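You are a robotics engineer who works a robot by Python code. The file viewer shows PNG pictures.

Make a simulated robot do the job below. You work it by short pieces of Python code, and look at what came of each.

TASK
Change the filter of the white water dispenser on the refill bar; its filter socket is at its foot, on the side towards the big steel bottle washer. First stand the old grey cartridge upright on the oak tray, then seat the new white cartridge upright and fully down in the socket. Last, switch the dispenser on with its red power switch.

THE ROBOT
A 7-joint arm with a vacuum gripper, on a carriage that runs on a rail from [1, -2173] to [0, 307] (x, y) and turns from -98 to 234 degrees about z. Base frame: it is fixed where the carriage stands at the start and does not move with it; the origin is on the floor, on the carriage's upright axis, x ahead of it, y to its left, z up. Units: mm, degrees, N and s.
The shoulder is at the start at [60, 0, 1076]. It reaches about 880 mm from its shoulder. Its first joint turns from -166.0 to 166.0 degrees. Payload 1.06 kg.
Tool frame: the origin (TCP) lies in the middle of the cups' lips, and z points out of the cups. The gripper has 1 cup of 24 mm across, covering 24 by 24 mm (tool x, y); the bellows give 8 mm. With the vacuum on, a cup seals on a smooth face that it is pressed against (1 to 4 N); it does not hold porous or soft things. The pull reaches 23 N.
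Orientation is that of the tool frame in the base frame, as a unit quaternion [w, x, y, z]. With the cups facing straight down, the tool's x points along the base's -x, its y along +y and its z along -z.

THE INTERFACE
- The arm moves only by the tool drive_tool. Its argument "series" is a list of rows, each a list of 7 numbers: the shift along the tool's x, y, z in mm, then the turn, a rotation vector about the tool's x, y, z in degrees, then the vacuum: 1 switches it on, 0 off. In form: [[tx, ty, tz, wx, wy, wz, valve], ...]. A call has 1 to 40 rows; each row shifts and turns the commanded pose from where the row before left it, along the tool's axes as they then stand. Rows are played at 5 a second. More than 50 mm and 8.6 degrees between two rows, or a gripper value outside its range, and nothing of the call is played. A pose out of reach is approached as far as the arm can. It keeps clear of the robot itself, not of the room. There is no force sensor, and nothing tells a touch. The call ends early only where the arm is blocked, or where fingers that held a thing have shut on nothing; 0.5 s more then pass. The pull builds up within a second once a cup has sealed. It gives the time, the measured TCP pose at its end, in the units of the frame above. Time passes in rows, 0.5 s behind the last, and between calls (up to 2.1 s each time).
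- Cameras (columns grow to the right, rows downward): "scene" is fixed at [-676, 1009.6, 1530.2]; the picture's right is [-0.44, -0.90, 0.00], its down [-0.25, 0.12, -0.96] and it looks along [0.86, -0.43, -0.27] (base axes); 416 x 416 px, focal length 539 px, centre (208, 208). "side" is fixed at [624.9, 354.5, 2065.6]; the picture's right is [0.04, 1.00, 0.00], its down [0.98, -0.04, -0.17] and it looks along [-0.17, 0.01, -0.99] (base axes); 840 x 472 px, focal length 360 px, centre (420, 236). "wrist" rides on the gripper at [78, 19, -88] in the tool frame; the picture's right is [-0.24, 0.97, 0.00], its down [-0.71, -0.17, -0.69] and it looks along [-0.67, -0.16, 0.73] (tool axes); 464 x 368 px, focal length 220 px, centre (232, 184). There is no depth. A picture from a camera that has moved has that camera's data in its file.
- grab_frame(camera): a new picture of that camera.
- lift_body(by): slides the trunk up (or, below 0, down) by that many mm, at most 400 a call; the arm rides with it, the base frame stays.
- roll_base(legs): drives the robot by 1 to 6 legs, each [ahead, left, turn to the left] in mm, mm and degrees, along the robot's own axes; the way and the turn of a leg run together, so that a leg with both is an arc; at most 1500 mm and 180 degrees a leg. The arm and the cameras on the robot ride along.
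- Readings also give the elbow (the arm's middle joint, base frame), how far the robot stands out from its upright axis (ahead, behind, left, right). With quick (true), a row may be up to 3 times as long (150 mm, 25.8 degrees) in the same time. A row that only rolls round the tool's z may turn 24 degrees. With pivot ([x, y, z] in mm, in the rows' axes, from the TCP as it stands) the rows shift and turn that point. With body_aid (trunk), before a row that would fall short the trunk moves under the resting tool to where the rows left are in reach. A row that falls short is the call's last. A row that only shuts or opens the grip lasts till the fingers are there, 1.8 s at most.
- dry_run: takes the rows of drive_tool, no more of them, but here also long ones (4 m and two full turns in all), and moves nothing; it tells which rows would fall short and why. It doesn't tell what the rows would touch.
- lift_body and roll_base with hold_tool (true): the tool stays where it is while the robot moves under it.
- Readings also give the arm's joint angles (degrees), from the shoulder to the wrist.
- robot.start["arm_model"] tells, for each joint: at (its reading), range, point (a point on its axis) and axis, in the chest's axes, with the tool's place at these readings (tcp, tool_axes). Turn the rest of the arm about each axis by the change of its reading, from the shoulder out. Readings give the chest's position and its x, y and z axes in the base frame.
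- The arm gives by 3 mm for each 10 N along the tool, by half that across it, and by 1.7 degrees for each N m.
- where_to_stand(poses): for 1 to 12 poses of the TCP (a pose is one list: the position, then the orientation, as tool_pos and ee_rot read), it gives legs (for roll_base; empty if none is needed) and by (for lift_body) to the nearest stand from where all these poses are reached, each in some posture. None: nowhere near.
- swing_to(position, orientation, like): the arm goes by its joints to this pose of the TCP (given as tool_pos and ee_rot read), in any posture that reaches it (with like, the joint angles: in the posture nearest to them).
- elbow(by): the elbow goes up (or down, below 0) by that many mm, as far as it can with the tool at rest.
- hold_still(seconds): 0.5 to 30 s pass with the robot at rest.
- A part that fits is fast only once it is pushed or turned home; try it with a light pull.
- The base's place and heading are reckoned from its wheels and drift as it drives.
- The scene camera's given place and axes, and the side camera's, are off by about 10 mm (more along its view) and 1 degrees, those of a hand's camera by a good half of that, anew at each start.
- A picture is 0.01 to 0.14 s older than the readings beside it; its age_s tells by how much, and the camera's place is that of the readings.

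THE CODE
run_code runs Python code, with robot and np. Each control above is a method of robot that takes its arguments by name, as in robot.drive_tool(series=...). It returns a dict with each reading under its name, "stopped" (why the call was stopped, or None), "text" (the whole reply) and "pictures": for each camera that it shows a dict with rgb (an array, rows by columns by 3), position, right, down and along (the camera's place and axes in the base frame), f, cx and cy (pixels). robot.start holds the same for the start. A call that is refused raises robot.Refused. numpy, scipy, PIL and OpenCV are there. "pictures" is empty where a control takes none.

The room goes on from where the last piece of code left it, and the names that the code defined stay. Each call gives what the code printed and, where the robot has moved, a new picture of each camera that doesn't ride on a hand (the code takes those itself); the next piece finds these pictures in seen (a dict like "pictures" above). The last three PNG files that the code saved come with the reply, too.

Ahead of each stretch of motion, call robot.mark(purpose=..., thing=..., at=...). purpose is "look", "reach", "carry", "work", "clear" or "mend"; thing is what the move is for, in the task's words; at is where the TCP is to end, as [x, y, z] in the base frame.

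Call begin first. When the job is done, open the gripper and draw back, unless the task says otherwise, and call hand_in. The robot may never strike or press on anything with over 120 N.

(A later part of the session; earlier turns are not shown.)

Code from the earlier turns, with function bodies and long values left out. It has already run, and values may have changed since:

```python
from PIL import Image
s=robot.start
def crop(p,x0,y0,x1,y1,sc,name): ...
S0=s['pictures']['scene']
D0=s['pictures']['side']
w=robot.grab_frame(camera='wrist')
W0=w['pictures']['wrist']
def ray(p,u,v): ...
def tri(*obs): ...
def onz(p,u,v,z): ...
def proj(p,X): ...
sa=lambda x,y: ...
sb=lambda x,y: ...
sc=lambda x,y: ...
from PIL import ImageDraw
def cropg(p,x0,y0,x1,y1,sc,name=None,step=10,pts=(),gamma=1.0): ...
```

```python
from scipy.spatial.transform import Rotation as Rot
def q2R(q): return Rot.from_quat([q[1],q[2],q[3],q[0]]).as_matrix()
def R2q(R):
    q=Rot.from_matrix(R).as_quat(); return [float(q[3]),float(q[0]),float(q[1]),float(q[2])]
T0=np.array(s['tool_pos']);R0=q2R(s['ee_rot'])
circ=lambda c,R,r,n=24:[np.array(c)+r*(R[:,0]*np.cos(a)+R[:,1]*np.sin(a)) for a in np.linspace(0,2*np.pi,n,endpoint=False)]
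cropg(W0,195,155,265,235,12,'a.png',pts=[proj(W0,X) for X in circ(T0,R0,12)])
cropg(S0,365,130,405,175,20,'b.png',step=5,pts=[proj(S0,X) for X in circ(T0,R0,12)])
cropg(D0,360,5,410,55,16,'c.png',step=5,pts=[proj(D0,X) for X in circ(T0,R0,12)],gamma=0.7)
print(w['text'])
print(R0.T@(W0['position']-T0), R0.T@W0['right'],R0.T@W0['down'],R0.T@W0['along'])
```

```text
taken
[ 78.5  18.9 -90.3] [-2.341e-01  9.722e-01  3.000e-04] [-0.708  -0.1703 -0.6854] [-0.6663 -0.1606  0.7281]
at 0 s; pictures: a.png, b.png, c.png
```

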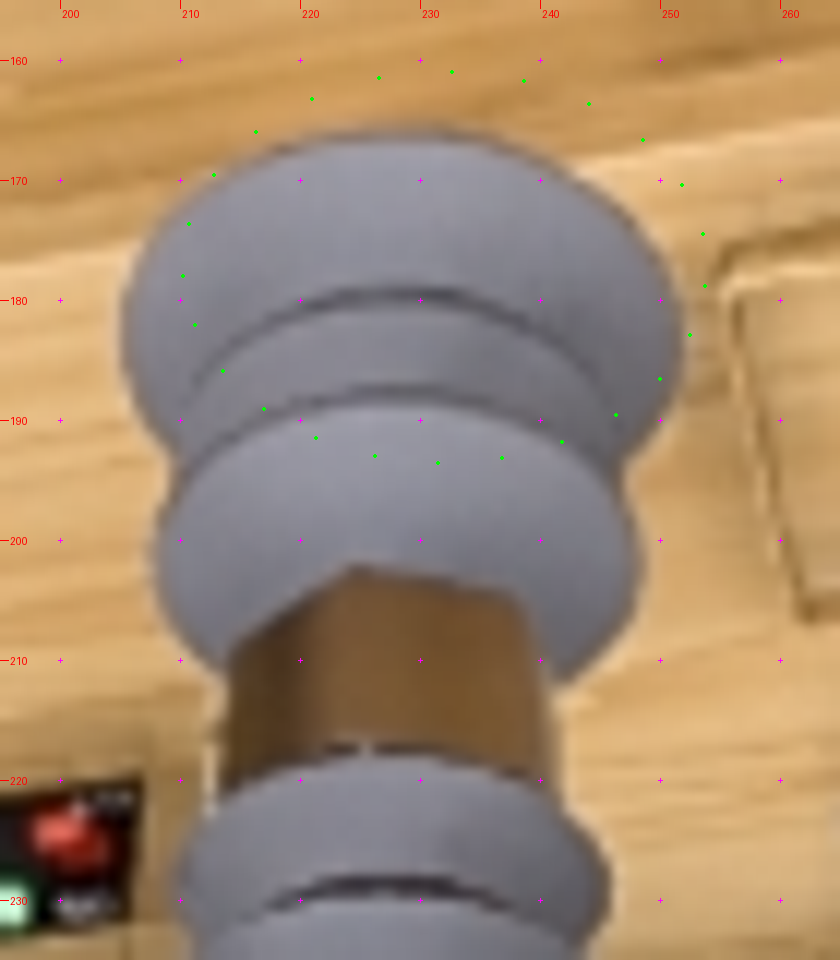

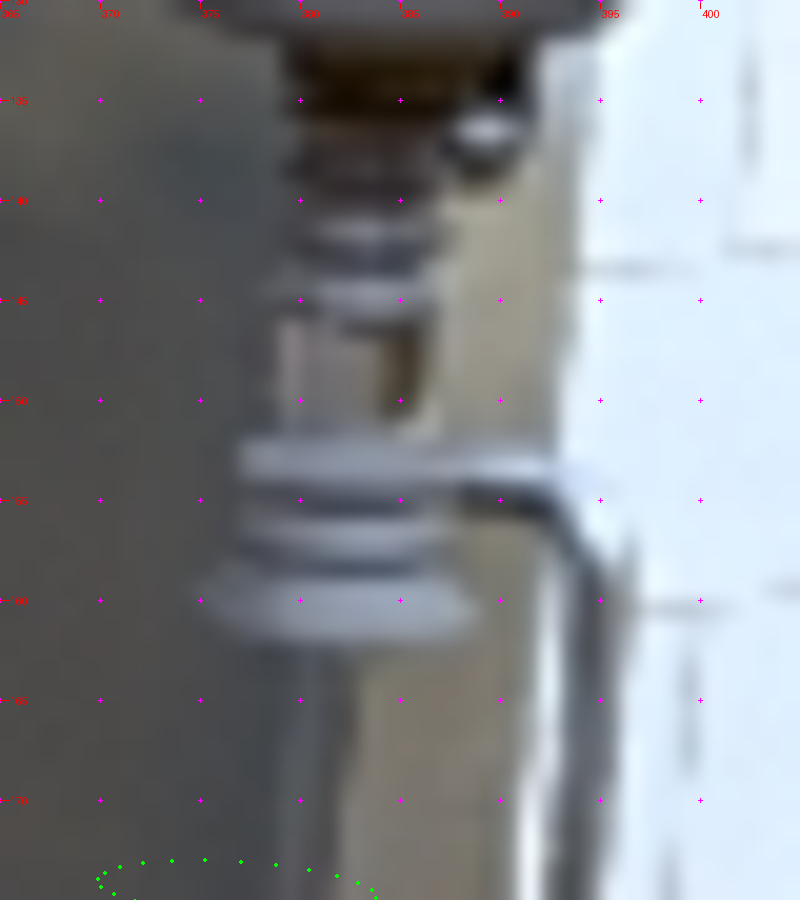

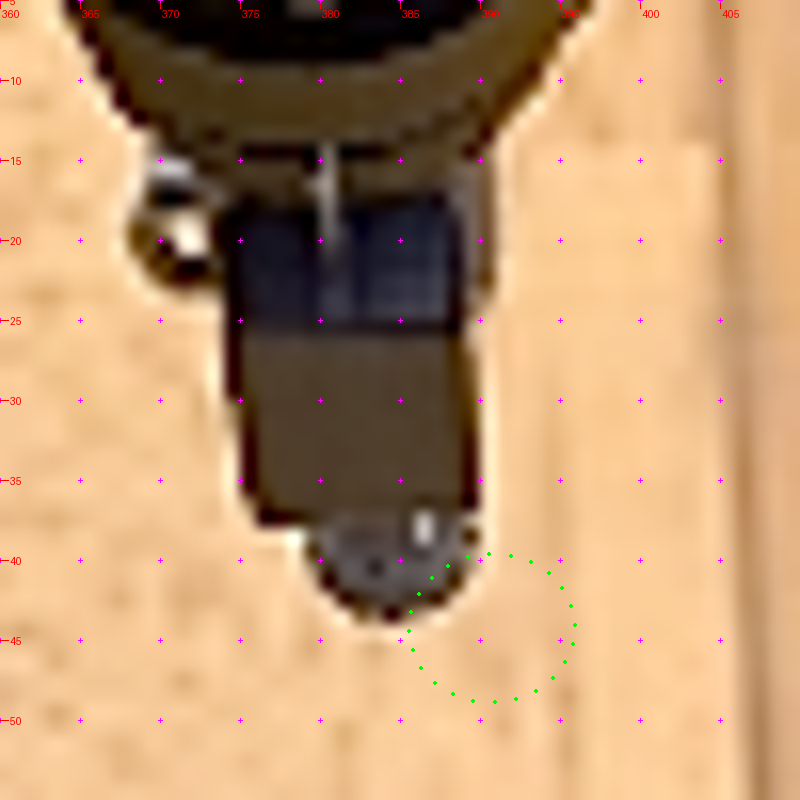

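```python
from scipy.optimize import least_squares
PRI={}
def par(**k):
    for n,v in k.items(): PRI[n]=v if isinstance(v,tuple) else (v,300.)
for c,sp,sa_,sr in(('scene',8,14,0.8),('side',8,14,0.8),('wrist',4,7,0.5)):
    for i in range(3): PRI[f'{c}t{i}']=(0.,sa_ if i==2 else sp); PRI[f'{c}r{i}']=(0.,sr)
    PRI[f'{c}f']=(0.,0.004); PRI[f'{c}k']=(0.,0.003)
VIEWS={'S0':('scene',S0),'D0':('side',D0),'W0':('wrist',W0)}
class NS: 
    def __init__(s,d): s.__dict__.update(d)
def cam(P,c,p):
    d=P.__dict__
    A=np.stack([p['right'],p['down'],p['along']],1); A=Rot.from_matrix(A).as_matrix()
    o=np.array(p['position'])+A@np.array([d[f'{c}t{i}'] for i in range(3)])
    A=A@Rot.from_rotvec(np.radians([d[f'{c}r{i}'] for i in range(3)])).as_matrix()
    return dict(position=o,right=A[:,0],down=A[:,1],along=A[:,2],f=p['f']*(1+d[f'{c}f']),cx=p['cx'],cy=p['cy'],rgb=p.get('rgb'))
OBS=[]
def pt(name,fn,sig=0.5,**o):
    for v,uv in o.items(): OBS.append((name,v,(lambda P,C,fn=fn,uv=uv,sig=sig:(proj(C,fn(P))-uv)/sig)))
def ci(name,fn,view,uvs,sig=0.5):
    # fn-> centre,R(3x3; normal = col 2),radius
    def f(P,C):
        c,R,r=fn(P);out=[]
        a=np.linspace(0,2*np.pi,181);X=np.array(c)+r*(np.outer(np.cos(a),R[:,0])+np.outer(np.sin(a),R[:,1]))
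        d=X-C['position'];z=d@C['along'];U=np.stack([C['cx']+C['f']*(d@C['right'])/z,C['cy']+C['f']*(d@C['down'])/z],1)
        M=(U[1:]+U[:-1])/2;Tn=U[1:]-U[:-1];Tn/=np.linalg.norm(Tn,axis=1)[:,None]
        for uv in uvs:
            i=np.argmin(((M-uv)**2).sum(1));e=np.array(uv)-M[i];out.append(e[0]*Tn[i,1]-e[1]*Tn[i,0])
        return np.array(out)/sig
    OBS.append((name,view,f))
def cy(name,fn,view,uvs,sig=0.5):
    # fn-> point, axis, radius ; uvs on the silhouette
    def f(P,C):
        c,a,r=fn(P);out=[]
        for uv in uvs:
            o,d=ray(C,*uv);n=np.cross(d,a);n/=np.linalg.norm(n)
            dist=np.linalg.norm(np.cross(np.array(c)-o,a))/np.linalg.norm(np.cross(d,a))
            out.append((abs(n@(np.array(c)-o))-r)/dist*C['f'])
        return np.array(out)/sig
    OBS.append((name,view,f))
def li(name,fn,view,uvs,sig=0.5):
    def f(P,C):
        a,b=[proj(C,x) for x in fn(P)];t=(b-a)/np.linalg.norm(b-a)
        return np.array([(uv[0]-a[0])*t[1]-(uv[1]-a[1])*t[0] for uv in uvs])/sig
    OBS.append((name,view,f))
def Wd(P,x,y,z):
    a=np.radians(P.yaw);dx,dy=x-700,y-300
    return np.array([700+dx*np.cos(a)-dy*np.sin(a),300+dx*np.sin(a)+dy*np.cos(a),z])
SOL={}
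def solve(show=True,thr=2.5):
    global P,CAM
    names=list(PRI);m=np.array([PRI[n][0] for n in names],float);sg=np.array([PRI[n][1] for n in names],float)
    def res(x,det=False):
        Pp=NS(dict(zip(names,x)));C={v:camv(Pp,v) for v in VIEWS}
        r=[f(Pp,C[v]) for n,v,f in OBS]
        if det: return r
        return np.concatenate(r+[(x-m)/sg])
    x0=np.array([SOL.get(n,PRI[n][0]) for n in names],float)
    o=least_squares(res,x0,loss='soft_l1',f_scale=2.5,x_scale=np.minimum(sg,5),max_nfev=40)
    sd=np.sqrt(np.diag(np.linalg.inv(o.jac.T@o.jac)))
    SOL.update(zip(names,o.x));P=NS(dict(SOL));CAM={v:camv(P,v) for v in VIEWS}
    if show:
        print('cost',round(o.cost,1),'n',len(o.fun));print('  '.join(f'{n}={x:.3f}' if sg[i]<0.1 else f'{n}={x:.1f}±{d:.1f}' for i,(n,x,d) in enumerate(zip(names,o.x,sd))))
        for (n,v,f),r in zip(OBS,res(o.x,True)):
            if abs(r).max()>thr: print('  res',n,v,r.round(1))
def camv(P,v): return cam(P,*VIEWS[v])
I3=np.eye(3);EZ=np.array([0,0,1.])
par(yaw=(0,0.5),zc=920,tx0=400,tx1=534,ty0=290,ty1=501,tz=935,tyaw=(0,1.),dx0=585,dy0=309,dy1=560,dz=940,colx=760,
    fx=632,hz0=1190,hz1=1366,ox=776,oy=264,oz=1095,nx=473,ny=795,nz=1077,rc=28,rcap=19,hcap=18,cux=460,cuy=601,cuz=1042,
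    sx0=730,sx1=820,sy0=225,sz=970,ledy=520,ledz=1240,p0=550,p1=527,pz0=1200,pz1=1250,q0=510,q1=440,qz0=1220,qz1=1238,px=630,
    b1x=650,b2x=860,by=130,kx=610,ky=480,kz=1300,shy0=690,shx0=585,orx=624,ory=370,orz=1228)
pt('tcp',lambda P:T0,0.6,S0=(382.0,160.6),D0=(384.3,38.8))
ci('lip',lambda P:(T0,R0,12),'W0',[(205.2,183),(251.8,183),(228.5,165.7),(211,171.3),(246,171.6)],1.0)
pt('trFL',lambda P:Wd(P,P.tx0,P.ty1,P.tz),0.8,S0=(198,302.5),D0=(461.5,226.3),W0=(330,166.3))
pt('trFR',lambda P:Wd(P,P.tx0,P.ty0,P.tz),0.8,S0=(271.5,286),D0=(394.5,229.3),W0=(255.3,179))
pt('trBR',lambda P:Wd(P,P.tx1,P.ty0,P.tz),0.8,S0=(246.5,267.5),D0=(396.5,271.3),W0=(261.3,207.3))
pt('trBL',lambda P:Wd(P,P.tx1,P.ty1,P.tz),0.8,S0=(176.5,281.5),D0=(464.3,268.2),W0=(327.3,197.8))
pt('dripFR',lambda P:Wd(P,P.dx0,P.dy0,P.dz),S0=(231.7,261),D0=(403,288),W0=(269,216.4))
pt('dripFRb',lambda P:Wd(P,P.dx0,P.dy0,P.zc),S0=(231.7,267.5),W0=(268.2,212.5))
pt('dripFL',lambda P:Wd(P,P.dx0,P.dy1,P.dz),D0=(485.6,284),W0=(345.2,205.4))
pt('dripFLb',lambda P:Wd(P,P.dx0,P.dy1,P.zc),W0=(343.6,201.3))
pt('colR',lambda P:Wd(P,P.colx,P.dy0,P.dz),0.8,S0=(204.5,240),W0=(275,245))
pt('colL',lambda P:Wd(P,P.colx,P.dy1,P.dz),0.8,S0=(127,253),W0=(340,237))
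pt('headBL',lambda P:Wd(P,P.fx,P.dy1,P.hz0),1,S0=(138.8,184),W0=(378.5,286.8))
pt('headTL',lambda P:Wd(P,P.fx,P.dy1,P.hz1),1,S0=(137.3,122),D0=(526.5,297.7))
pt('headTR',lambda P:Wd(P,P.fx,P.dy0,P.hz1),1,S0=(225.7,114.7),D0=(396.8,304))
pt('headBR',lambda P:Wd(P,P.fx,P.dy0,P.hz0),1,S0=(225.7,174))
pt('ocap',lambda P:(P.ox,P.oy,P.oz),S0=(215.9,199),D0=(388.5,360.4))
pt('ncap',lambda P:(P.nx,P.ny,P.nz),S0=(63.2,264),D0=(573.4,236))
pt('tumb',lambda P:(P.cux,P.cuy,P.cuz),S0=(148.6,262.2),D0=(501.3,237.8),W0=(382.2,200))
cy('nbody',lambda P:((P.nx,P.ny,1000),EZ,P.rc),'S0',[(50.3,280),(78.7,280),(54.2,320),(81.9,320)])
cy('nbody',lambda P:((P.nx,P.ny,1000),EZ,P.rc),'W0',[(430,174),(450,194.3),(450,156),(460,164.3)])
ci('nbot',lambda P:((P.nx,P.ny,P.zc),I3,P.rc),'S0',[(67,329.7),(59,328.7),(76,328)])
ci('nbot',lambda P:((P.nx,P.ny,P.zc),I3,P.rc),'W0',[(441,152),(430,156),(423.2,164)])
ci('ntop',lambda P:((P.nx,P.ny,P.nz-P.hcap),I3,P.rc),'D0',[(570,226.9),(581,237),(560,237),(571,247.4)])
ci('ntop',lambda P:((P.nx,P.ny,P.nz-P.hcap),I3,P.rc),'S0',[(75,267.7),(52,270.7),(60,277.4)])
ci('ncapr',lambda P:((P.nx,P.ny,P.nz),I3,P.rcap),'S0',[(54,265),(72.5,263.3)])
cy('obody',lambda P:((P.ox,P.oy,1000),EZ,P.rc),'S0',[(225.2,210),(225.2,230),(206.3,210)])
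cy('obody',lambda P:((P.ox,P.oy,1000),EZ,P.rc),'W0',[(256.7,250),(258.3,264),(272,250),(274,264)])
pt('sockFRt',lambda P:Wd(P,P.sx0,P.sy0,P.sz),S0=(232.8,231.8),D0=(376.8,339),W0=(253,248.5))
pt('sockFRb',lambda P:Wd(P,P.sx0,P.sy0,P.zc),S0=(232.7,246),W0=(252,238.2))
pt('sockBRt',lambda P:Wd(P,P.sx1,P.sy0,P.sz),D0=(377.3,369.7))
pt('led',lambda P:Wd(P,P.px-1,P.ledy,P.ledz),S0=(154.7,162.5),W0=(370.2,310.7))
pt('plTL',lambda P:Wd(P,P.px,P.p0,P.pz1),S0=(142.4,160.3),W0=(386.7,313.7))
pt('plTR',lambda P:Wd(P,P.px,P.p1,P.pz1),S0=(151.5,159.4),W0=(376.2,314.8))
pt('plBL',lambda P:Wd(P,P.px,P.p0,P.pz0),S0=(143.1,179),W0=(377.2,292.6))
pt('plBR',lambda P:Wd(P,P.px,P.p1,P.pz0),S0=(151.9,178.2),W0=(367.2,293.2))
pt('dTL',lambda P:Wd(P,P.px,P.q0,P.qz1),S0=(158.3,162.5),W0=(365.8,310.6))
pt('dTR',lambda P:Wd(P,P.px,P.q1,P.qz1),S0=(183.7,160.1),W0=(335.5,312.8))
pt('dBL',lambda P:Wd(P,P.px,P.q0,P.qz0),S0=(158.5,170),W0=(362.4,302))
pt('dBR',lambda P:Wd(P,P.px,P.q1,P.qz0),S0=(183.8,167.4),W0=(333,304.2))
pt('b1',lambda P:Wd(P,P.b1x,P.by,P.zc+4),S0=(274.7,251),D0=(347,307.8))
pt('b2',lambda P:Wd(P,P.b2x,P.by,P.zc+4),S0=(241,230.8),D0=(348.4,379.8))
pt('knob',lambda P:(P.kx,P.ky,P.kz),0.7,S0=(168.5,140.5),D0=(481.3,290.5),W0=(367.8,338.4))
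pt('orange',lambda P:(P.orx,P.ory,P.orz),0.7,S0=(208.5,162),D0=(425,297.2),W0=(306.7,309.3))
pt('shFR',lambda P:Wd(P,P.shx0,P.shy0,P.dz),S0=(100.8,286.6),D0=(525.8,281.7))
pt('shFRb',lambda P:Wd(P,P.shx0,P.shy0,P.zc),S0=(101,293.6))
solve()
```

```text
cost 16.7 n 267
scenet0=1.1±5.0  scener0=-1.1±0.2  scenet1=6.2±3.1  scener1=-0.5±0.3  scenet2=-0.6±9.5  scener2=-0.0±0.2  scenef=-0.000  scenek=0.000  sidet0=0.3±3.6  sider0=-0.2±0.3  sidet1=3.9±6.0  sider1=0.7±0.2  sidet2=8.5±8.7  sider2=0.3±0.3  sidef=0.001  sidek=0.000  wristt0=1.7±0.5  wristr0=0.0±0.2  wristt1=-2.8±0.6  wristr1=0.1±0.2  wristt2=5.7±2.3  wristr2=-0.0±0.2  wristf=0.001  wristk=-0.000  yaw=-0.2±0.3  zc=898.4±4.8  tx0=408.6±4.4  tx1=543.2±5.7  ty0=297.7±3.3  ty1=511.9±3.8  tz=916.3±4.5  tyaw=0.0±1.0  dx0=596.4±6.0  dy0=316.5±3.2  dy1=573.6±4.1  dz=918.7±4.7  colx=787.1±8.6  fx=638.5±5.8  hz0=1168.2±3.4  hz1=1333.7±3.2  ox=789.0±7.7  oy=272.9±3.6  oz=1050.8±4.3  nx=477.9±5.0  ny=813.6±5.3  nz=1047.5±3.6  rc=30.7±0.4  rcap=20.2±0.8  hcap=19.4±1.4  cux=468.0±4.8  cuy=614.6±3.7  cuz=1018.3±3.7  sx0=744.9±7.6  sx1=830.4±8.4  sy0=232.8±3.4  sz=948.0±4.7  ledy=528.3±3.8  ledz=1222.4±2.9  p0=562.2±4.0  p1=537.8±3.8  pz0=1181.4±3.1  pz1=1231.5±2.9  q0=518.3±3.7  q1=445.5±3.4  qz0=1201.1±2.9  qz1=1221.3±2.9  px=637.9±6.0  b1x=647.7±6.7  b2x=863.0±8.9  by=137.9±3.9  kx=620.3±5.6  ky=494.9±3.3  kz=1281.7±2.8  shy0=703.3±5.0  shx0=595.3±6.2  orx=627.9±5.8  ory=376.1±3.0  orz=1211.2±2.9
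at 0 s; pictures: none, as the robot has not moved
```

```python
print('bottle top',tri((CAM['S0'],297,219.5),(CAM['D0'],353.5,243.3)))
print('bottle bottom',onz(CAM['S0'],295,275.5,P.zc),onz(CAM['D0'],361,249,P.zc))
print('glass bottle',onz(CAM['D0'],614.5,237.5,P.zc))
print('washer top FL',tri((CAM['S0'],297,121.3),(CAM['D0'],302,279)))
print('spout',tri((CAM['S0'],178,186),(CAM['W0'],325,287)))
print('switch tip',tri((CAM['S0'],149.8,173.7),(CAM['W0'],377,297.5),(CAM['D0'],498.6,286.8)))
AM=s['arm_model']
def fk(q,chest):
    R=np.eye(3);t=np.zeros(3);pts=[];axs=[]
    for i in range(7):
        p=np.array(AM['point'][i]);a=np.array(AM['axis'][i]);a=a/np.linalg.norm(a)
        pts.append(R@p+t+chest);axs.append(R@a)
        Ri=Rot.from_rotvec(a*np.radians(q[i]-AM['at'][i])).as_matrix()
        t=t+R@(p-Ri@p);R=R@Ri
    return R@np.array(AM['tcp'])+t+chest,R@np.array(AM['tool_axes']).T,np.array(pts),np.array(axs)
RG=np.array(AM['range'])
def ik(T,R,chest,q0,w=0.02):
    q0=np.clip(np.array(q0,float),RG[:,0]+.1,RG[:,1]-.1)
    def f(q):
        t,r,_,_=fk(q,chest);return np.r_[t-T,300*Rot.from_matrix(r@R.T).as_rotvec(),w*(q-q0)]
    o=least_squares(f,q0,bounds=(RG[:,0],RG[:,1]));return o.x,np.linalg.norm(o.fun[:6])
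def ori(yaw,pitch=0,elev=30):
    # tool z at yaw, pitched down by pitch; the camera to the left, raised by elev
    a=np.radians(elev-13.6)
    x=np.array([0,np.cos(a),np.sin(a)]);z=np.array([1.,0,0]);y=np.cross(z,x)
    return Rot.from_euler('ZY',[yaw,pitch],degrees=True).as_matrix()@np.stack([x,y,z],1)
def side(c,yaw,z,back=0,r=30):
    a=np.radians(yaw);return np.array([c[0]-(r+back)*np.cos(a),c[1]-(r+back)*np.sin(a),z])
for y0,lift in((200,0),(200,100),(160,60),(240,100)):
    ch=np.array([0,y0,1076+lift]);print(y0,lift)
    for n,T,R in(('old',side((788,273),-5,1005),ori(-5)),('tray',side((485,410),0,1008),ori(0)),('tray10',side((485,410),10,1008),ori(10)),('trayback',side((485,410),0,1020,40),ori(0)),('new',side((478,813),35,1002),ori(35)),('sw',np.array([610,550,1190]),ori(10,-10))):
        az=np.degrees(np.arctan2(T[1]-y0,T[0]-60))
        q,e=ik(T,R,ch,[-az,40,0,100,0,-60,106]);print('  ',n,q.round(0),round(e,1),fk(q,ch)[2][3].round(0))
print(robot.where_to_stand(poses=[list(map(float,T))+R2q(R) for T,R in((side((788,273),-5,1005),ori(-5)),(side((485,410),0,1008),ori(0)),(side((478,813),35,1002),ori(35)))])['text'])
print(robot.dry_run(series=[[-100,0,0,0,0,0,0]]))
```

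```text
bottle top (array([ 469.2,  188. , 1064.5]), [1.6, 1.6])
bottle bottom [469.3 183.5 898.4] [463.6 185.6 898.4]
glass bottle [ 468.  1016.   898.4]
washer top FL (array([ 578. ,  124.3, 1313.2]), [0.0, 0.0])
spout (array([ 681.8,  445.8, 1139.3]), [0.6, 0.6])
switch tip (array([ 613.9,  550.8, 1200.4]), [1.4, 1.9, 1.1])
200 0
   old [-10.  49.   0.  95.  19. -56.  95.] 0.0 [ 331.  249. 1264.]
   tray [-39.  30.   8. 141.  46. -86.  97.] 0.0 [ 210.  329. 1345.]
   tray10 [-35.  29.   5. 146.  30. -86. 101.] 0.0 [ 213.  313. 1350.]
   trayback [-43.  26.  10. 146.  52. -88.  97.] 0.0 [ 185.  327. 1358.]
   new [-62.  53.   3.  88.  35. -57.  83.] 0.0 [ 191.  454. 1247.]
   sw [-40.  28.   2. 102.  37. -58.  78.] 0.0 [ 203.  322. 1351.]
200 100
   old [ -9.  63.   2.  89.  17. -63.  97.] 0.0 [ 368.  252. 1293.]
   tray [-38.  51.   8. 134.  43. -98. 105.] 0.0 [ 278.  377. 1355.]
   tray10 [ -34.   51.    6.  138.   28. -100.  107.] 0.0 [ 290.  360. 1356.]
   trayback [ -42.   49.   10.  139.   49. -101.  108.] 0.0 [ 258.  389. 1367.]
   new [-61.  66.   5.  82.  32. -64.  87.] 0.0 [ 211.  480. 1276.]
   sw [-39.  39.   2. 104.  33. -69.  85.] 0.0 [ 242.  352. 1410.]
160 60
   old [-14.  58.   2.  89.  23. -60.  93.] 0.0 [ 352.  232. 1279.]
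   tray [-43.  44.   8. 132.  49. -92.  99.] 0.0 [ 242.  339. 1350.]
   tray10 [-40.  43.   6. 137.  35. -92. 103.] 0.0 [ 249.  326. 1355.]
   trayback [-48.  41.  10. 137.  55. -94. 101.] 0.0 [ 219.  345. 1363.]
   new [-63.  65.   5.  74.  36. -58.  80.] 0.0 [ 202.  443. 1241.]
   sw [-43.  38.   3.  97.  38. -64.  78.] 0.0 [ 230.  319. 1375.]
240 100
   old [ -5.  62.   1.  90.  12. -63. 100.] 0.0 [ 369.  269. 1297.]
   tray [ -32.   51.    8.  139.   38. -101.  108.] 0.0 [ 295.  394. 1355.]
   tray10 [ -28.   51.    5.  142.   21. -103.  108.] 0.0 [ 308.  374. 1354.]
   trayback [ -36.   49.    9.  144.   44. -104.  110.] 0.0 [ 278.  408. 1364.]
   new [-60.  63.   4.  91.  29. -68.  91.] 0.0 [ 215.  509. 1296.]
   sw [-36.  36.   2. 109.  29. -70.  89.] 0.0 [ 241.  374. 1422.]
legs: [[-0.1, 225.3, 0.0]]
by: 0.0
{'stopped': None, 'text': 'every row is in reach', 'every row is in reach': '', 'pictures': {}}
at 0 s; pictures: scene, side
```

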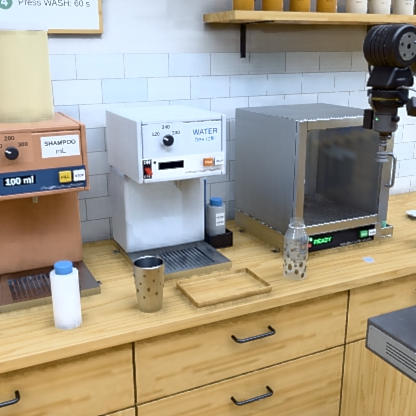

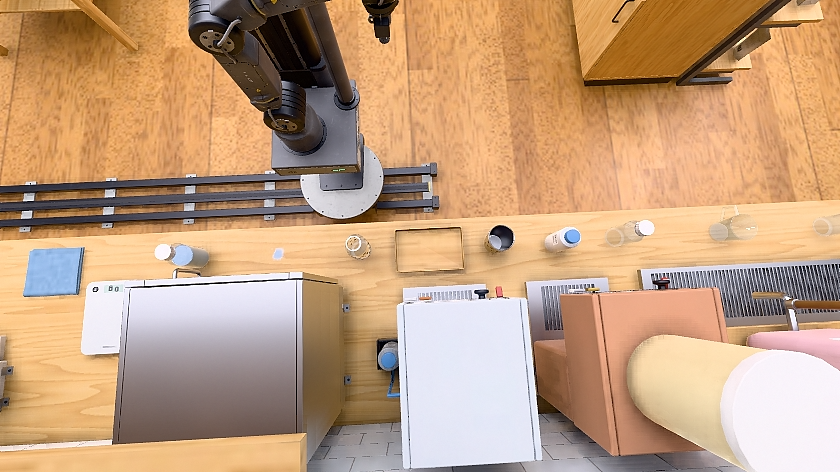

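```python
from scipy.interpolate import BSpline
def obstacles():
    B={'counter':(375,1100,-2000,2000,0,P.zc),'tray':(P.tx0,P.tx1,P.ty0,P.ty1,0,P.tz),'drip':(P.dx0,980,P.dy0,P.dy1,0,P.dz),'col':(P.colx,980,P.dy0,P.dy1,0,P.hz1),
       'head':(P.fx-10,980,P.dy0,P.dy1,P.hz0,P.hz1),'knob':(P.kx-2,650,P.ky-16,P.ky+16,P.kz-16,P.kz+16),'washer':(560,980,-350,128,0,1316),'shampoo':(620,980,700,965,1160,1700),'sock':(P.sx0,P.sx1,P.sy0,P.dy0,0,P.sz)}
    return B
CYL={'bottle':(468,186,31,1066),'tumbler':(468,614,40,1020),'new':(478,813,31,1049),'glass':(468,1016,32,1100)}
def dists(pts,rad):
    out={}
    for n,b in obstacles().items():
        lo=np.array(b[0::2]);hi=np.array(b[1::2]);out[n]=(np.linalg.norm(np.maximum(np.maximum(lo-pts,pts-hi),0),axis=1)-rad).min()
    for n,(x,y,r,z) in CYL.items():
        out[n]=(np.hypot(np.maximum(np.hypot(pts[:,0]-x,pts[:,1]-y)-r,0),np.maximum(pts[:,2]-z,0))-rad).min()
    out['spout']=(np.linalg.norm(pts-[682,446,1150],axis=1)-15-rad).min()
    return out
def body(q,chest,held=None):
    T,R,J,A=fk(q,chest);L=[]
    for z,r in((-12,12),(-30,10),(-60,24),(-85,24),(-120,38),(-150,42)): L.append((T+R[:,2]*z,r))
    L.append((T+R@[-38,0,-72],26));L.append((T+R@[86,21,-97],32))
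    for k in(-14,14): L.append((J[5]+A[5]*k,45))
    for k in np.linspace(0,1,9): L.append((J[4]+(J[5]-J[4])*k,45))
    L.append((J[3],65))
    if held is not None:
        c=T+R[:,2]*30
        for dz in np.linspace(-held,150-held,7):
            for a in np.linspace(0,6.28,12,endpoint=False): L.append((c+[30*np.cos(a),30*np.sin(a),dz],0))
    return np.array([l[0] for l in L]),np.array([l[1] for l in L])
def check(path,q,chest,held=None,every=3):
    m={}
    for i,(T,R) in enumerate(path):
        q,e=ik(T,R,chest,q)
        if i%every==0 or e>1 or i==len(path)-1: print(i,T.round(0),q.round(0),round(e,1))
        for n,d in dists(*body(q,chest,held)).items():
            if d<m.get(n,(1e9,))[0]: m[n]=(round(float(d)),i)
    print({n:v for n,v in m.items() if v[0]<80});return q
def curve(ctrl,v=42,wv=7.5,acc=14,k=None):
    # ctrl rows: x,y,z,yaw,pitch,elev ; clamped B-spline, eased
    c=np.array(ctrl,float);n=len(c);k=min(k or 2,n-1)
    t=np.r_[[0]*k,np.linspace(0,1,n-k+1),[1]*k];u=np.linspace(0,1,600);X=BSpline(t,c,k)(u)
    Rs=Rot.from_matrix([ori(*x[3:]) for x in X])
    ds=np.maximum(np.linalg.norm(np.diff(X[:,:3],axis=0),axis=1),np.degrees((Rs[:-1].inv()*Rs[1:]).magnitude())*v/wv)+1e-9
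    S=np.r_[0,np.cumsum(ds)];Sm=(S[1:]+S[:-1])/2
    vel=np.minimum(v,np.sqrt(2*acc*np.minimum(Sm,S[-1]-Sm)));tt=np.r_[0,np.cumsum(ds/vel)]
    N=int(np.ceil(tt[-1]));ui=np.interp(np.linspace(0,tt[-1],N+1)[1:],tt,u)
    return [(x[:3],ori(*x[3:])) for x in BSpline(t,c,k)(ui)]
def rows(path,T,R,valve):
    out=[]
    for i,(t,r) in enumerate(path):
        vv=valve[i] if hasattr(valve,'__len__') else valve
        out.append([float(x) for x in np.r_[R.T@(t-T),np.degrees(Rot.from_matrix(R.T@r).as_rotvec())]]+[vv]);T,R=t,r
    return out
print(np.round(ori(90,90,13.6),2))
pre=side((788,273),-5,1005,90)
ctrl=[[42,493,1321,90,90,13.6],[280,510,1270,55,58,19],[500,330,1090,8,14,28],[590,290,1012,-5,0,30],[*pre,-5,0,30]]
pa=curve(ctrl,k=3);print(len(pa))
q=check(pa,AM['at'],np.array([0,180,1076]))
```

```text
[[-1.  0.  0.]
 [ 0.  1.  0.]
 [ 0.  0. -1.]]
24
0 [  50.  494. 1319.] [-88. -10.   3.  88.   1. 101.  92.] 0.0
3 [ 128.  495. 1300.] [-82. -16.  -3.  98.  -1.  87.  94.] 0.0
6 [ 219.  484. 1268.] [-75. -22.  -9. 109.  -5.  67.  99.] 0.0
9 [ 304.  460. 1229.] [-66. -25. -11. 122. -12.  44. 109.] 0.0
12 [ 383.  422. 1181.] [-45. -22.  -4. 134. -25.  17. 127.] 0.0
15 [ 459.  371. 1123.] [ 30. -17.  55. 142.  -1. -18. 119.] 0.0
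18 [ 542.  318. 1056.] [ 23.  25.  51. 138.  25. -65.  77.] 0.0
21 [ 640.  287. 1009.] [ 16.  46.  39. 119.  16. -77.  74.] 0.0
23 [ 668.  283. 1005.] [ 16.  49.  38. 113.  15. -74.  74.] 0.0
{'counter': (54, 23), 'tray': (37, 23), 'drip': (63, 23), 'bottle': (0, 23)}
at 0 s; pictures: none, as the robot has not moved
```

```python
ch=np.array([0,190,1076])
for T,o in(([600,292,1060],(-5,10,30)),([620,290,1030],(-5,5,30)),([570,300,1090],(-3,15,30))):
    T=np.array(T,float);qg,e=ik(T,ori(*o),ch,[-22,30,-8,125,25,-60,100]);print(T,qg.round(0),e,fk(qg,ch)[2][[3,5]].round(0))
    m={}
    for u in np.linspace(0,1,21):
        q=np.array(AM['at'])*(1-u)+qg*u
        if round(u*20)%4==0: print('   ',fk(q,ch)[0].round(0))
        for n,d in dists(*body(q,ch)).items():
            if d<m.get(n,(1e9,))[0]: m[n]=(round(float(d)),round(u,2))
    print({n:v for n,v in m.items() if v[0]<120})
```

```text
[ 600.  292. 1060.] [-25.  21.  -7. 128.  30. -51.  93.] 0.0027372237041586177 [[ 201.  251. 1372.]
 [ 406.  309. 1094.]]
    [  42.  503. 1322.]
    [ 129.  607. 1246.]
    [ 266.  653. 1181.]
    [ 424.  612. 1126.]
    [ 553.  481. 1084.]
    [ 600.  292. 1060.]
{'head': (87, np.float64(1.0)), 'washer': (113, np.float64(1.0)), 'bottle': (38, np.float64(1.0)), 'tumbler': (82, np.float64(0.7)), 'spout': (112, np.float64(0.85))}
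[ 620.  290. 1030.] [-24.  30.  -7. 124.  26. -60.  98.] 0.0004872136778723091 [[ 243.  267. 1344.]
 [ 424.  307. 1047.]]
    [  42.  503. 1322.]
    [ 137.  619. 1239.]
    [ 285.  668. 1165.]
    [ 451.  622. 1103.]
    [ 580.  482. 1055.]
    [ 620.  290. 1030.]
{'counter': (101, np.float64(1.0)), 'tray': (84, np.float64(1.0)), 'drip': (100, np.float64(1.0)), 'head': (91, np.float64(0.95)), 'washer': (107, np.float64(1.0)), 'bottle': (41, np.float64(1.0)), 'tumbler': (60, np.float64(0.7)), 'spout': (110, np.float64(0.85))}
[ 570.  300. 1090.] [-26.  11.  -6. 131.  35. -41.  86.] 0.0062283371525005005 [[ 151.  231. 1394.]
 [ 379.  310. 1141.]]
    [  42.  503. 1322.]
    [ 120.  594. 1254.]
    [ 243.  636. 1198.]
    [ 390.  603. 1152.]
    [ 517.  482. 1114.]
    [ 570.  300. 1090.]
{'head': (90, np.float64(0.95)), 'bottle': (38, np.float64(1.0)), 'tumbler': (110, np.float64(0.7))}
at 0 s; pictures: none, as the robot has not moved
```

```python
def timed(Ts,Rs,v=42,wv=7.5,acc=14):
    Ts=np.array(Ts);Rr=Rot.from_matrix(Rs)
    ds=np.maximum(np.linalg.norm(np.diff(Ts,axis=0),axis=1),np.degrees((Rr[:-1].inv()*Rr[1:]).magnitude())*v/wv)+1e-9
    S=np.r_[0,np.cumsum(ds)];Sm=(S[1:]+S[:-1])/2
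    vel=np.minimum(v,np.sqrt(2*acc*np.minimum(Sm,S[-1]-Sm)));tt=np.r_[0,np.cumsum(ds/vel)]
    N=int(np.ceil(tt[-1]));ii=np.round(np.interp(np.linspace(0,tt[-1],N+1)[1:],tt,np.arange(len(Ts)))).astype(int)
    return [(Ts[i],Rr[int(i)].as_matrix()) for i in ii]
def jcurve(Q,ch,**k):
    Q=np.array(Q,float);n=len(Q);kk=min(3,n-1);t=np.r_[[0]*kk,np.linspace(0,1,n-kk+1),[1]*kk]
    F=[fk(q,ch) for q in BSpline(t,Q,kk)(np.linspace(0,1,1500))]
    return timed([f[0] for f in F],[f[1] for f in F],**k)
qg,e=ik(np.array([580,298,1080.]),ori(-3,12,30),ch,[-22,20,-8,125,25,-50,100])
pa=jcurve([AM['at'],[-65,-20,2,118,0,40,96],[-38,-12,-2,136,0,-20,104],qg],ch);print(len(pa))
q=check(pa,AM['at'],ch,every=2)
```

```text
22
0 [  46.  507. 1318.] [-88. -10.   4.  88.   1. 101.  93.] 0.0
2 [  76.  532. 1296.] [-86. -12.   1.  94.   0.  88.  94.] 0.0
4 [ 131.  562. 1267.] [-82. -13.  -2. 102.  -1.  70.  96.] 0.0
6 [ 195.  580. 1242.] [-78. -14.  -6. 110.  -3.  52.  99.] 0.0
8 [ 265.  582. 1222.] [-73. -14. -10. 116.  -4.  34. 102.] 0.0
10 [ 338.  567. 1203.] [-67. -12. -12. 122.  -7.  16. 107.] 0.0
12 [ 409.  532. 1185.] [-44.  -8.   0. 127.  -6.  -1. 111.] 0.0
14 [ 471.  482. 1164.] [-33.  -3.   3. 130.  10. -16.  99.] 0.0
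16 [ 522.  420. 1140.] [-30.   2.  -0. 131.  17. -29.  96.] 0.0
18 [ 560.  353. 1109.] [-28.   9.  -4. 132.  24. -40.  93.] 0.0
20 [ 578.  305. 1084.] [-26.  14.  -7. 131.  30. -46.  91.] 0.0
21 [ 580.  298. 1080.] [-26.  15.  -7. 131.  31. -46.  91.] 0.0
{'bottle': (34, 21)}
at 0 s; pictures: none, as the robot has not moved
```

```python
def show(r):
    print({k:r[k] for k in('stopped','time','tool_pos','ee_rot','joint angles','elbow','robot x, y, heading','chest position') if k in r})
robot.mark(purpose='reach',thing='old grey cartridge',at=[758,276,1005])
r=robot.roll_base(legs=[[0,190,0]]);show(r)
r1=r
def grab(c): return robot.grab_frame(camera=c)['pictures'][c]
W1,S1,D1=grab('wrist'),grab('scene'),grab('side')
ser=rows(pa,np.array(r['tool_pos']),q2R(r['ee_rot']),0)
print(np.round(ser[0],1))
d=robot.dry_run(series=ser);print(d['text'])
if 'every row is in reach' in d['text'] and np.linalg.norm(ser[0][:3])<30:
    r=robot.drive_tool(series=ser);show(r);print(r['text'],list(r['pictures']))
    r2=r;W2,S2,D2=grab('wrist'),grab('scene'),grab('side');CMD=pa[-1]
    crop(W2,0,0,464,368,2.5,'a.png')
```

```text
{'stopped': None, 'time': 1.8, 'tool_pos': [40.6, 505.1, 1321.1], 'ee_rot': [0.0, -0.001, 1.0, 0.0], 'joint angles': [-88.3, -9.5, 4.1, 87.1, 0.7, 102.4, 92.5], 'elbow': [54.6, 170.9, 1409.5], 'robot x, y, heading': [-1.6, 186.9, 0.2], 'chest position': [-0.8, 190.4, 1076.1]}
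[-5.1  1.8  2.9 -1.2  0.   0.9  0. ]
every row is in reach
{'stopped': None, 'time': 6.5, 'tool_pos': [579.4, 297.4, 1079.3], 'ee_rot': [0.391, 0.634, 0.449, 0.494], 'joint angles': [-17.5, 14.9, 2.1, 130.9, 30.7, -47.4, 88.8], 'elbow': [175.0, 227.5, 1386.1], 'robot x, y, heading': [1.3, 189.6, 0.1], 'chest position': [-0.9, 190.7, 1076.5]}
time: 6.5
tool_pos: [579.4, 297.4, 1079.3]
ee_rot: [0.391, 0.634, 0.449, 0.494]
joint angles: [-17.5, 14.9, 2.1, 130.9, 30.7, -47.4, 88.8]
elbow: [175.0, 227.5, 1386.1]
joints allow a turn about the tool's z of: [90.0, -360.0]
trunk travel left (down, up): [-483.0, 107.0]
robot x, y, heading: [1.3, 189.6, 0.1]
stands out: [584.0, 223.0, 326.0, 2574.0]
chest position: [-0.9, 190.7, 1076.5]
chest axes: [[1.0, 0.0015, 0.0001], [-0.0015, 1.0, 0.0001], [-0.0001, -0.0001, 1.0]] []
at 7 s; pictures: scene, side, a.png
```

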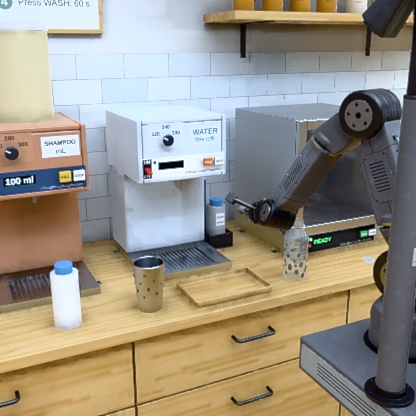

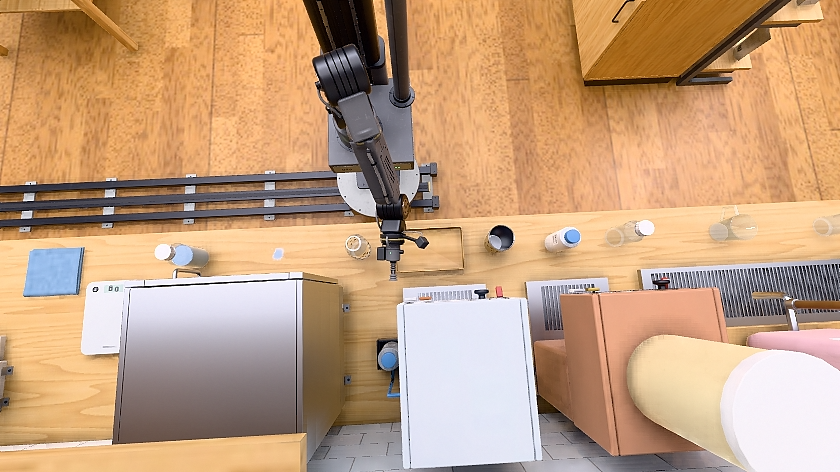

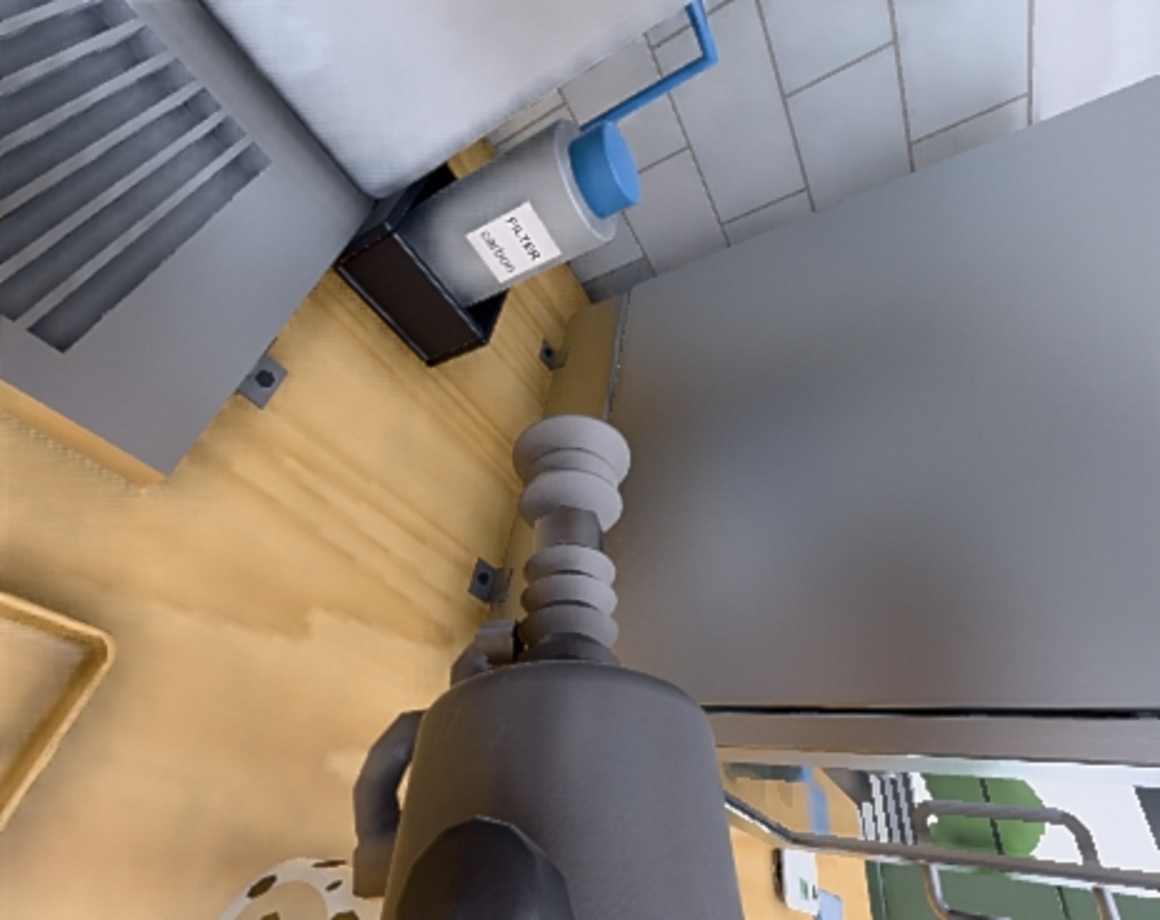

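```python
def rel(r,Wp):
    T,R=np.array(r['tool_pos']),q2R(r['ee_rot']);Tf,Rf,_,_=fk(r['joint angles'],np.zeros(3))
    A=np.array(r['chest axes']).T;Tf=A@Tf+r['chest position'];Rf=A@Rf
    print('read',(R.T@(Wp['position']-T)).round(1),(R.T@Wp['along']).round(4),'fk',(Rf.T@(Wp['position']-Tf)).round(1),(Rf.T@Wp['along']).round(4),'T-Tf',(T-Tf).round(1))
rel(s,W0);rel(r1,W1);rel(r2,W2)
def model_pts():
    L=circ((P.ox,P.oy,P.oz),I3,P.rcap)+circ((P.ox,P.oy,P.oz-P.hcap),I3,P.rc)+circ((P.ox,P.oy,P.sz),I3,P.rc)
    L+=[Wd(P,x,y,z) for x in(P.sx0,P.sx1) for y in(P.sy0,P.dy0) for z in(P.zc,P.sz)]
    L+=[Wd(P,x,P.by,P.zc+4) for x in(P.b1x,P.b2x)]+[Wd(P,P.dx0,P.dy0,z) for z in(P.zc,P.dz)]+[Wd(P,P.colx,P.dy0,P.dz),Wd(P,P.tx1,P.ty0,P.tz)]
    return L
C=cam(P,'wrist',W2)
cropg(W2,125,35,270,155,9,'a.png',pts=[proj(C,X) for X in model_pts()],gamma=0.7)
cropg(W2,20,130,220,270,6,'b.png',pts=[proj(C,X) for X in model_pts()])
T2,R2=np.array(r2['tool_pos']),q2R(r2['ee_rot'])
cropg(D2,360,190,440,295,10,'c.png',pts=[proj(CAM['D0'],X) for X in circ(T2,R2,12)],gamma=0.7)
```

```text
read [ 78.5  18.9 -90.3] [-0.6663 -0.1606  0.7281] fk [ 78.2  18.6 -89.7] [-0.6664 -0.16    0.7281] T-Tf [ 0.3 -0.3 -0.6]
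read [ 78.7  17.5 -90.4] [-0.6654 -0.1621  0.7287] fk [ 78.8  18.9 -90. ] [-0.6656 -0.161   0.7288] T-Tf [-0.1  1.6 -0.4]
read [ 77.4  21.6 -87.9] [-0.6647 -0.16    0.7299] fk [ 77.8  21.1 -87.8] [-0.6668 -0.1588  0.7282] T-Tf [-0.1  0.2 -0.2]
at 7 s; pictures: a.png, b.png, c.png
```

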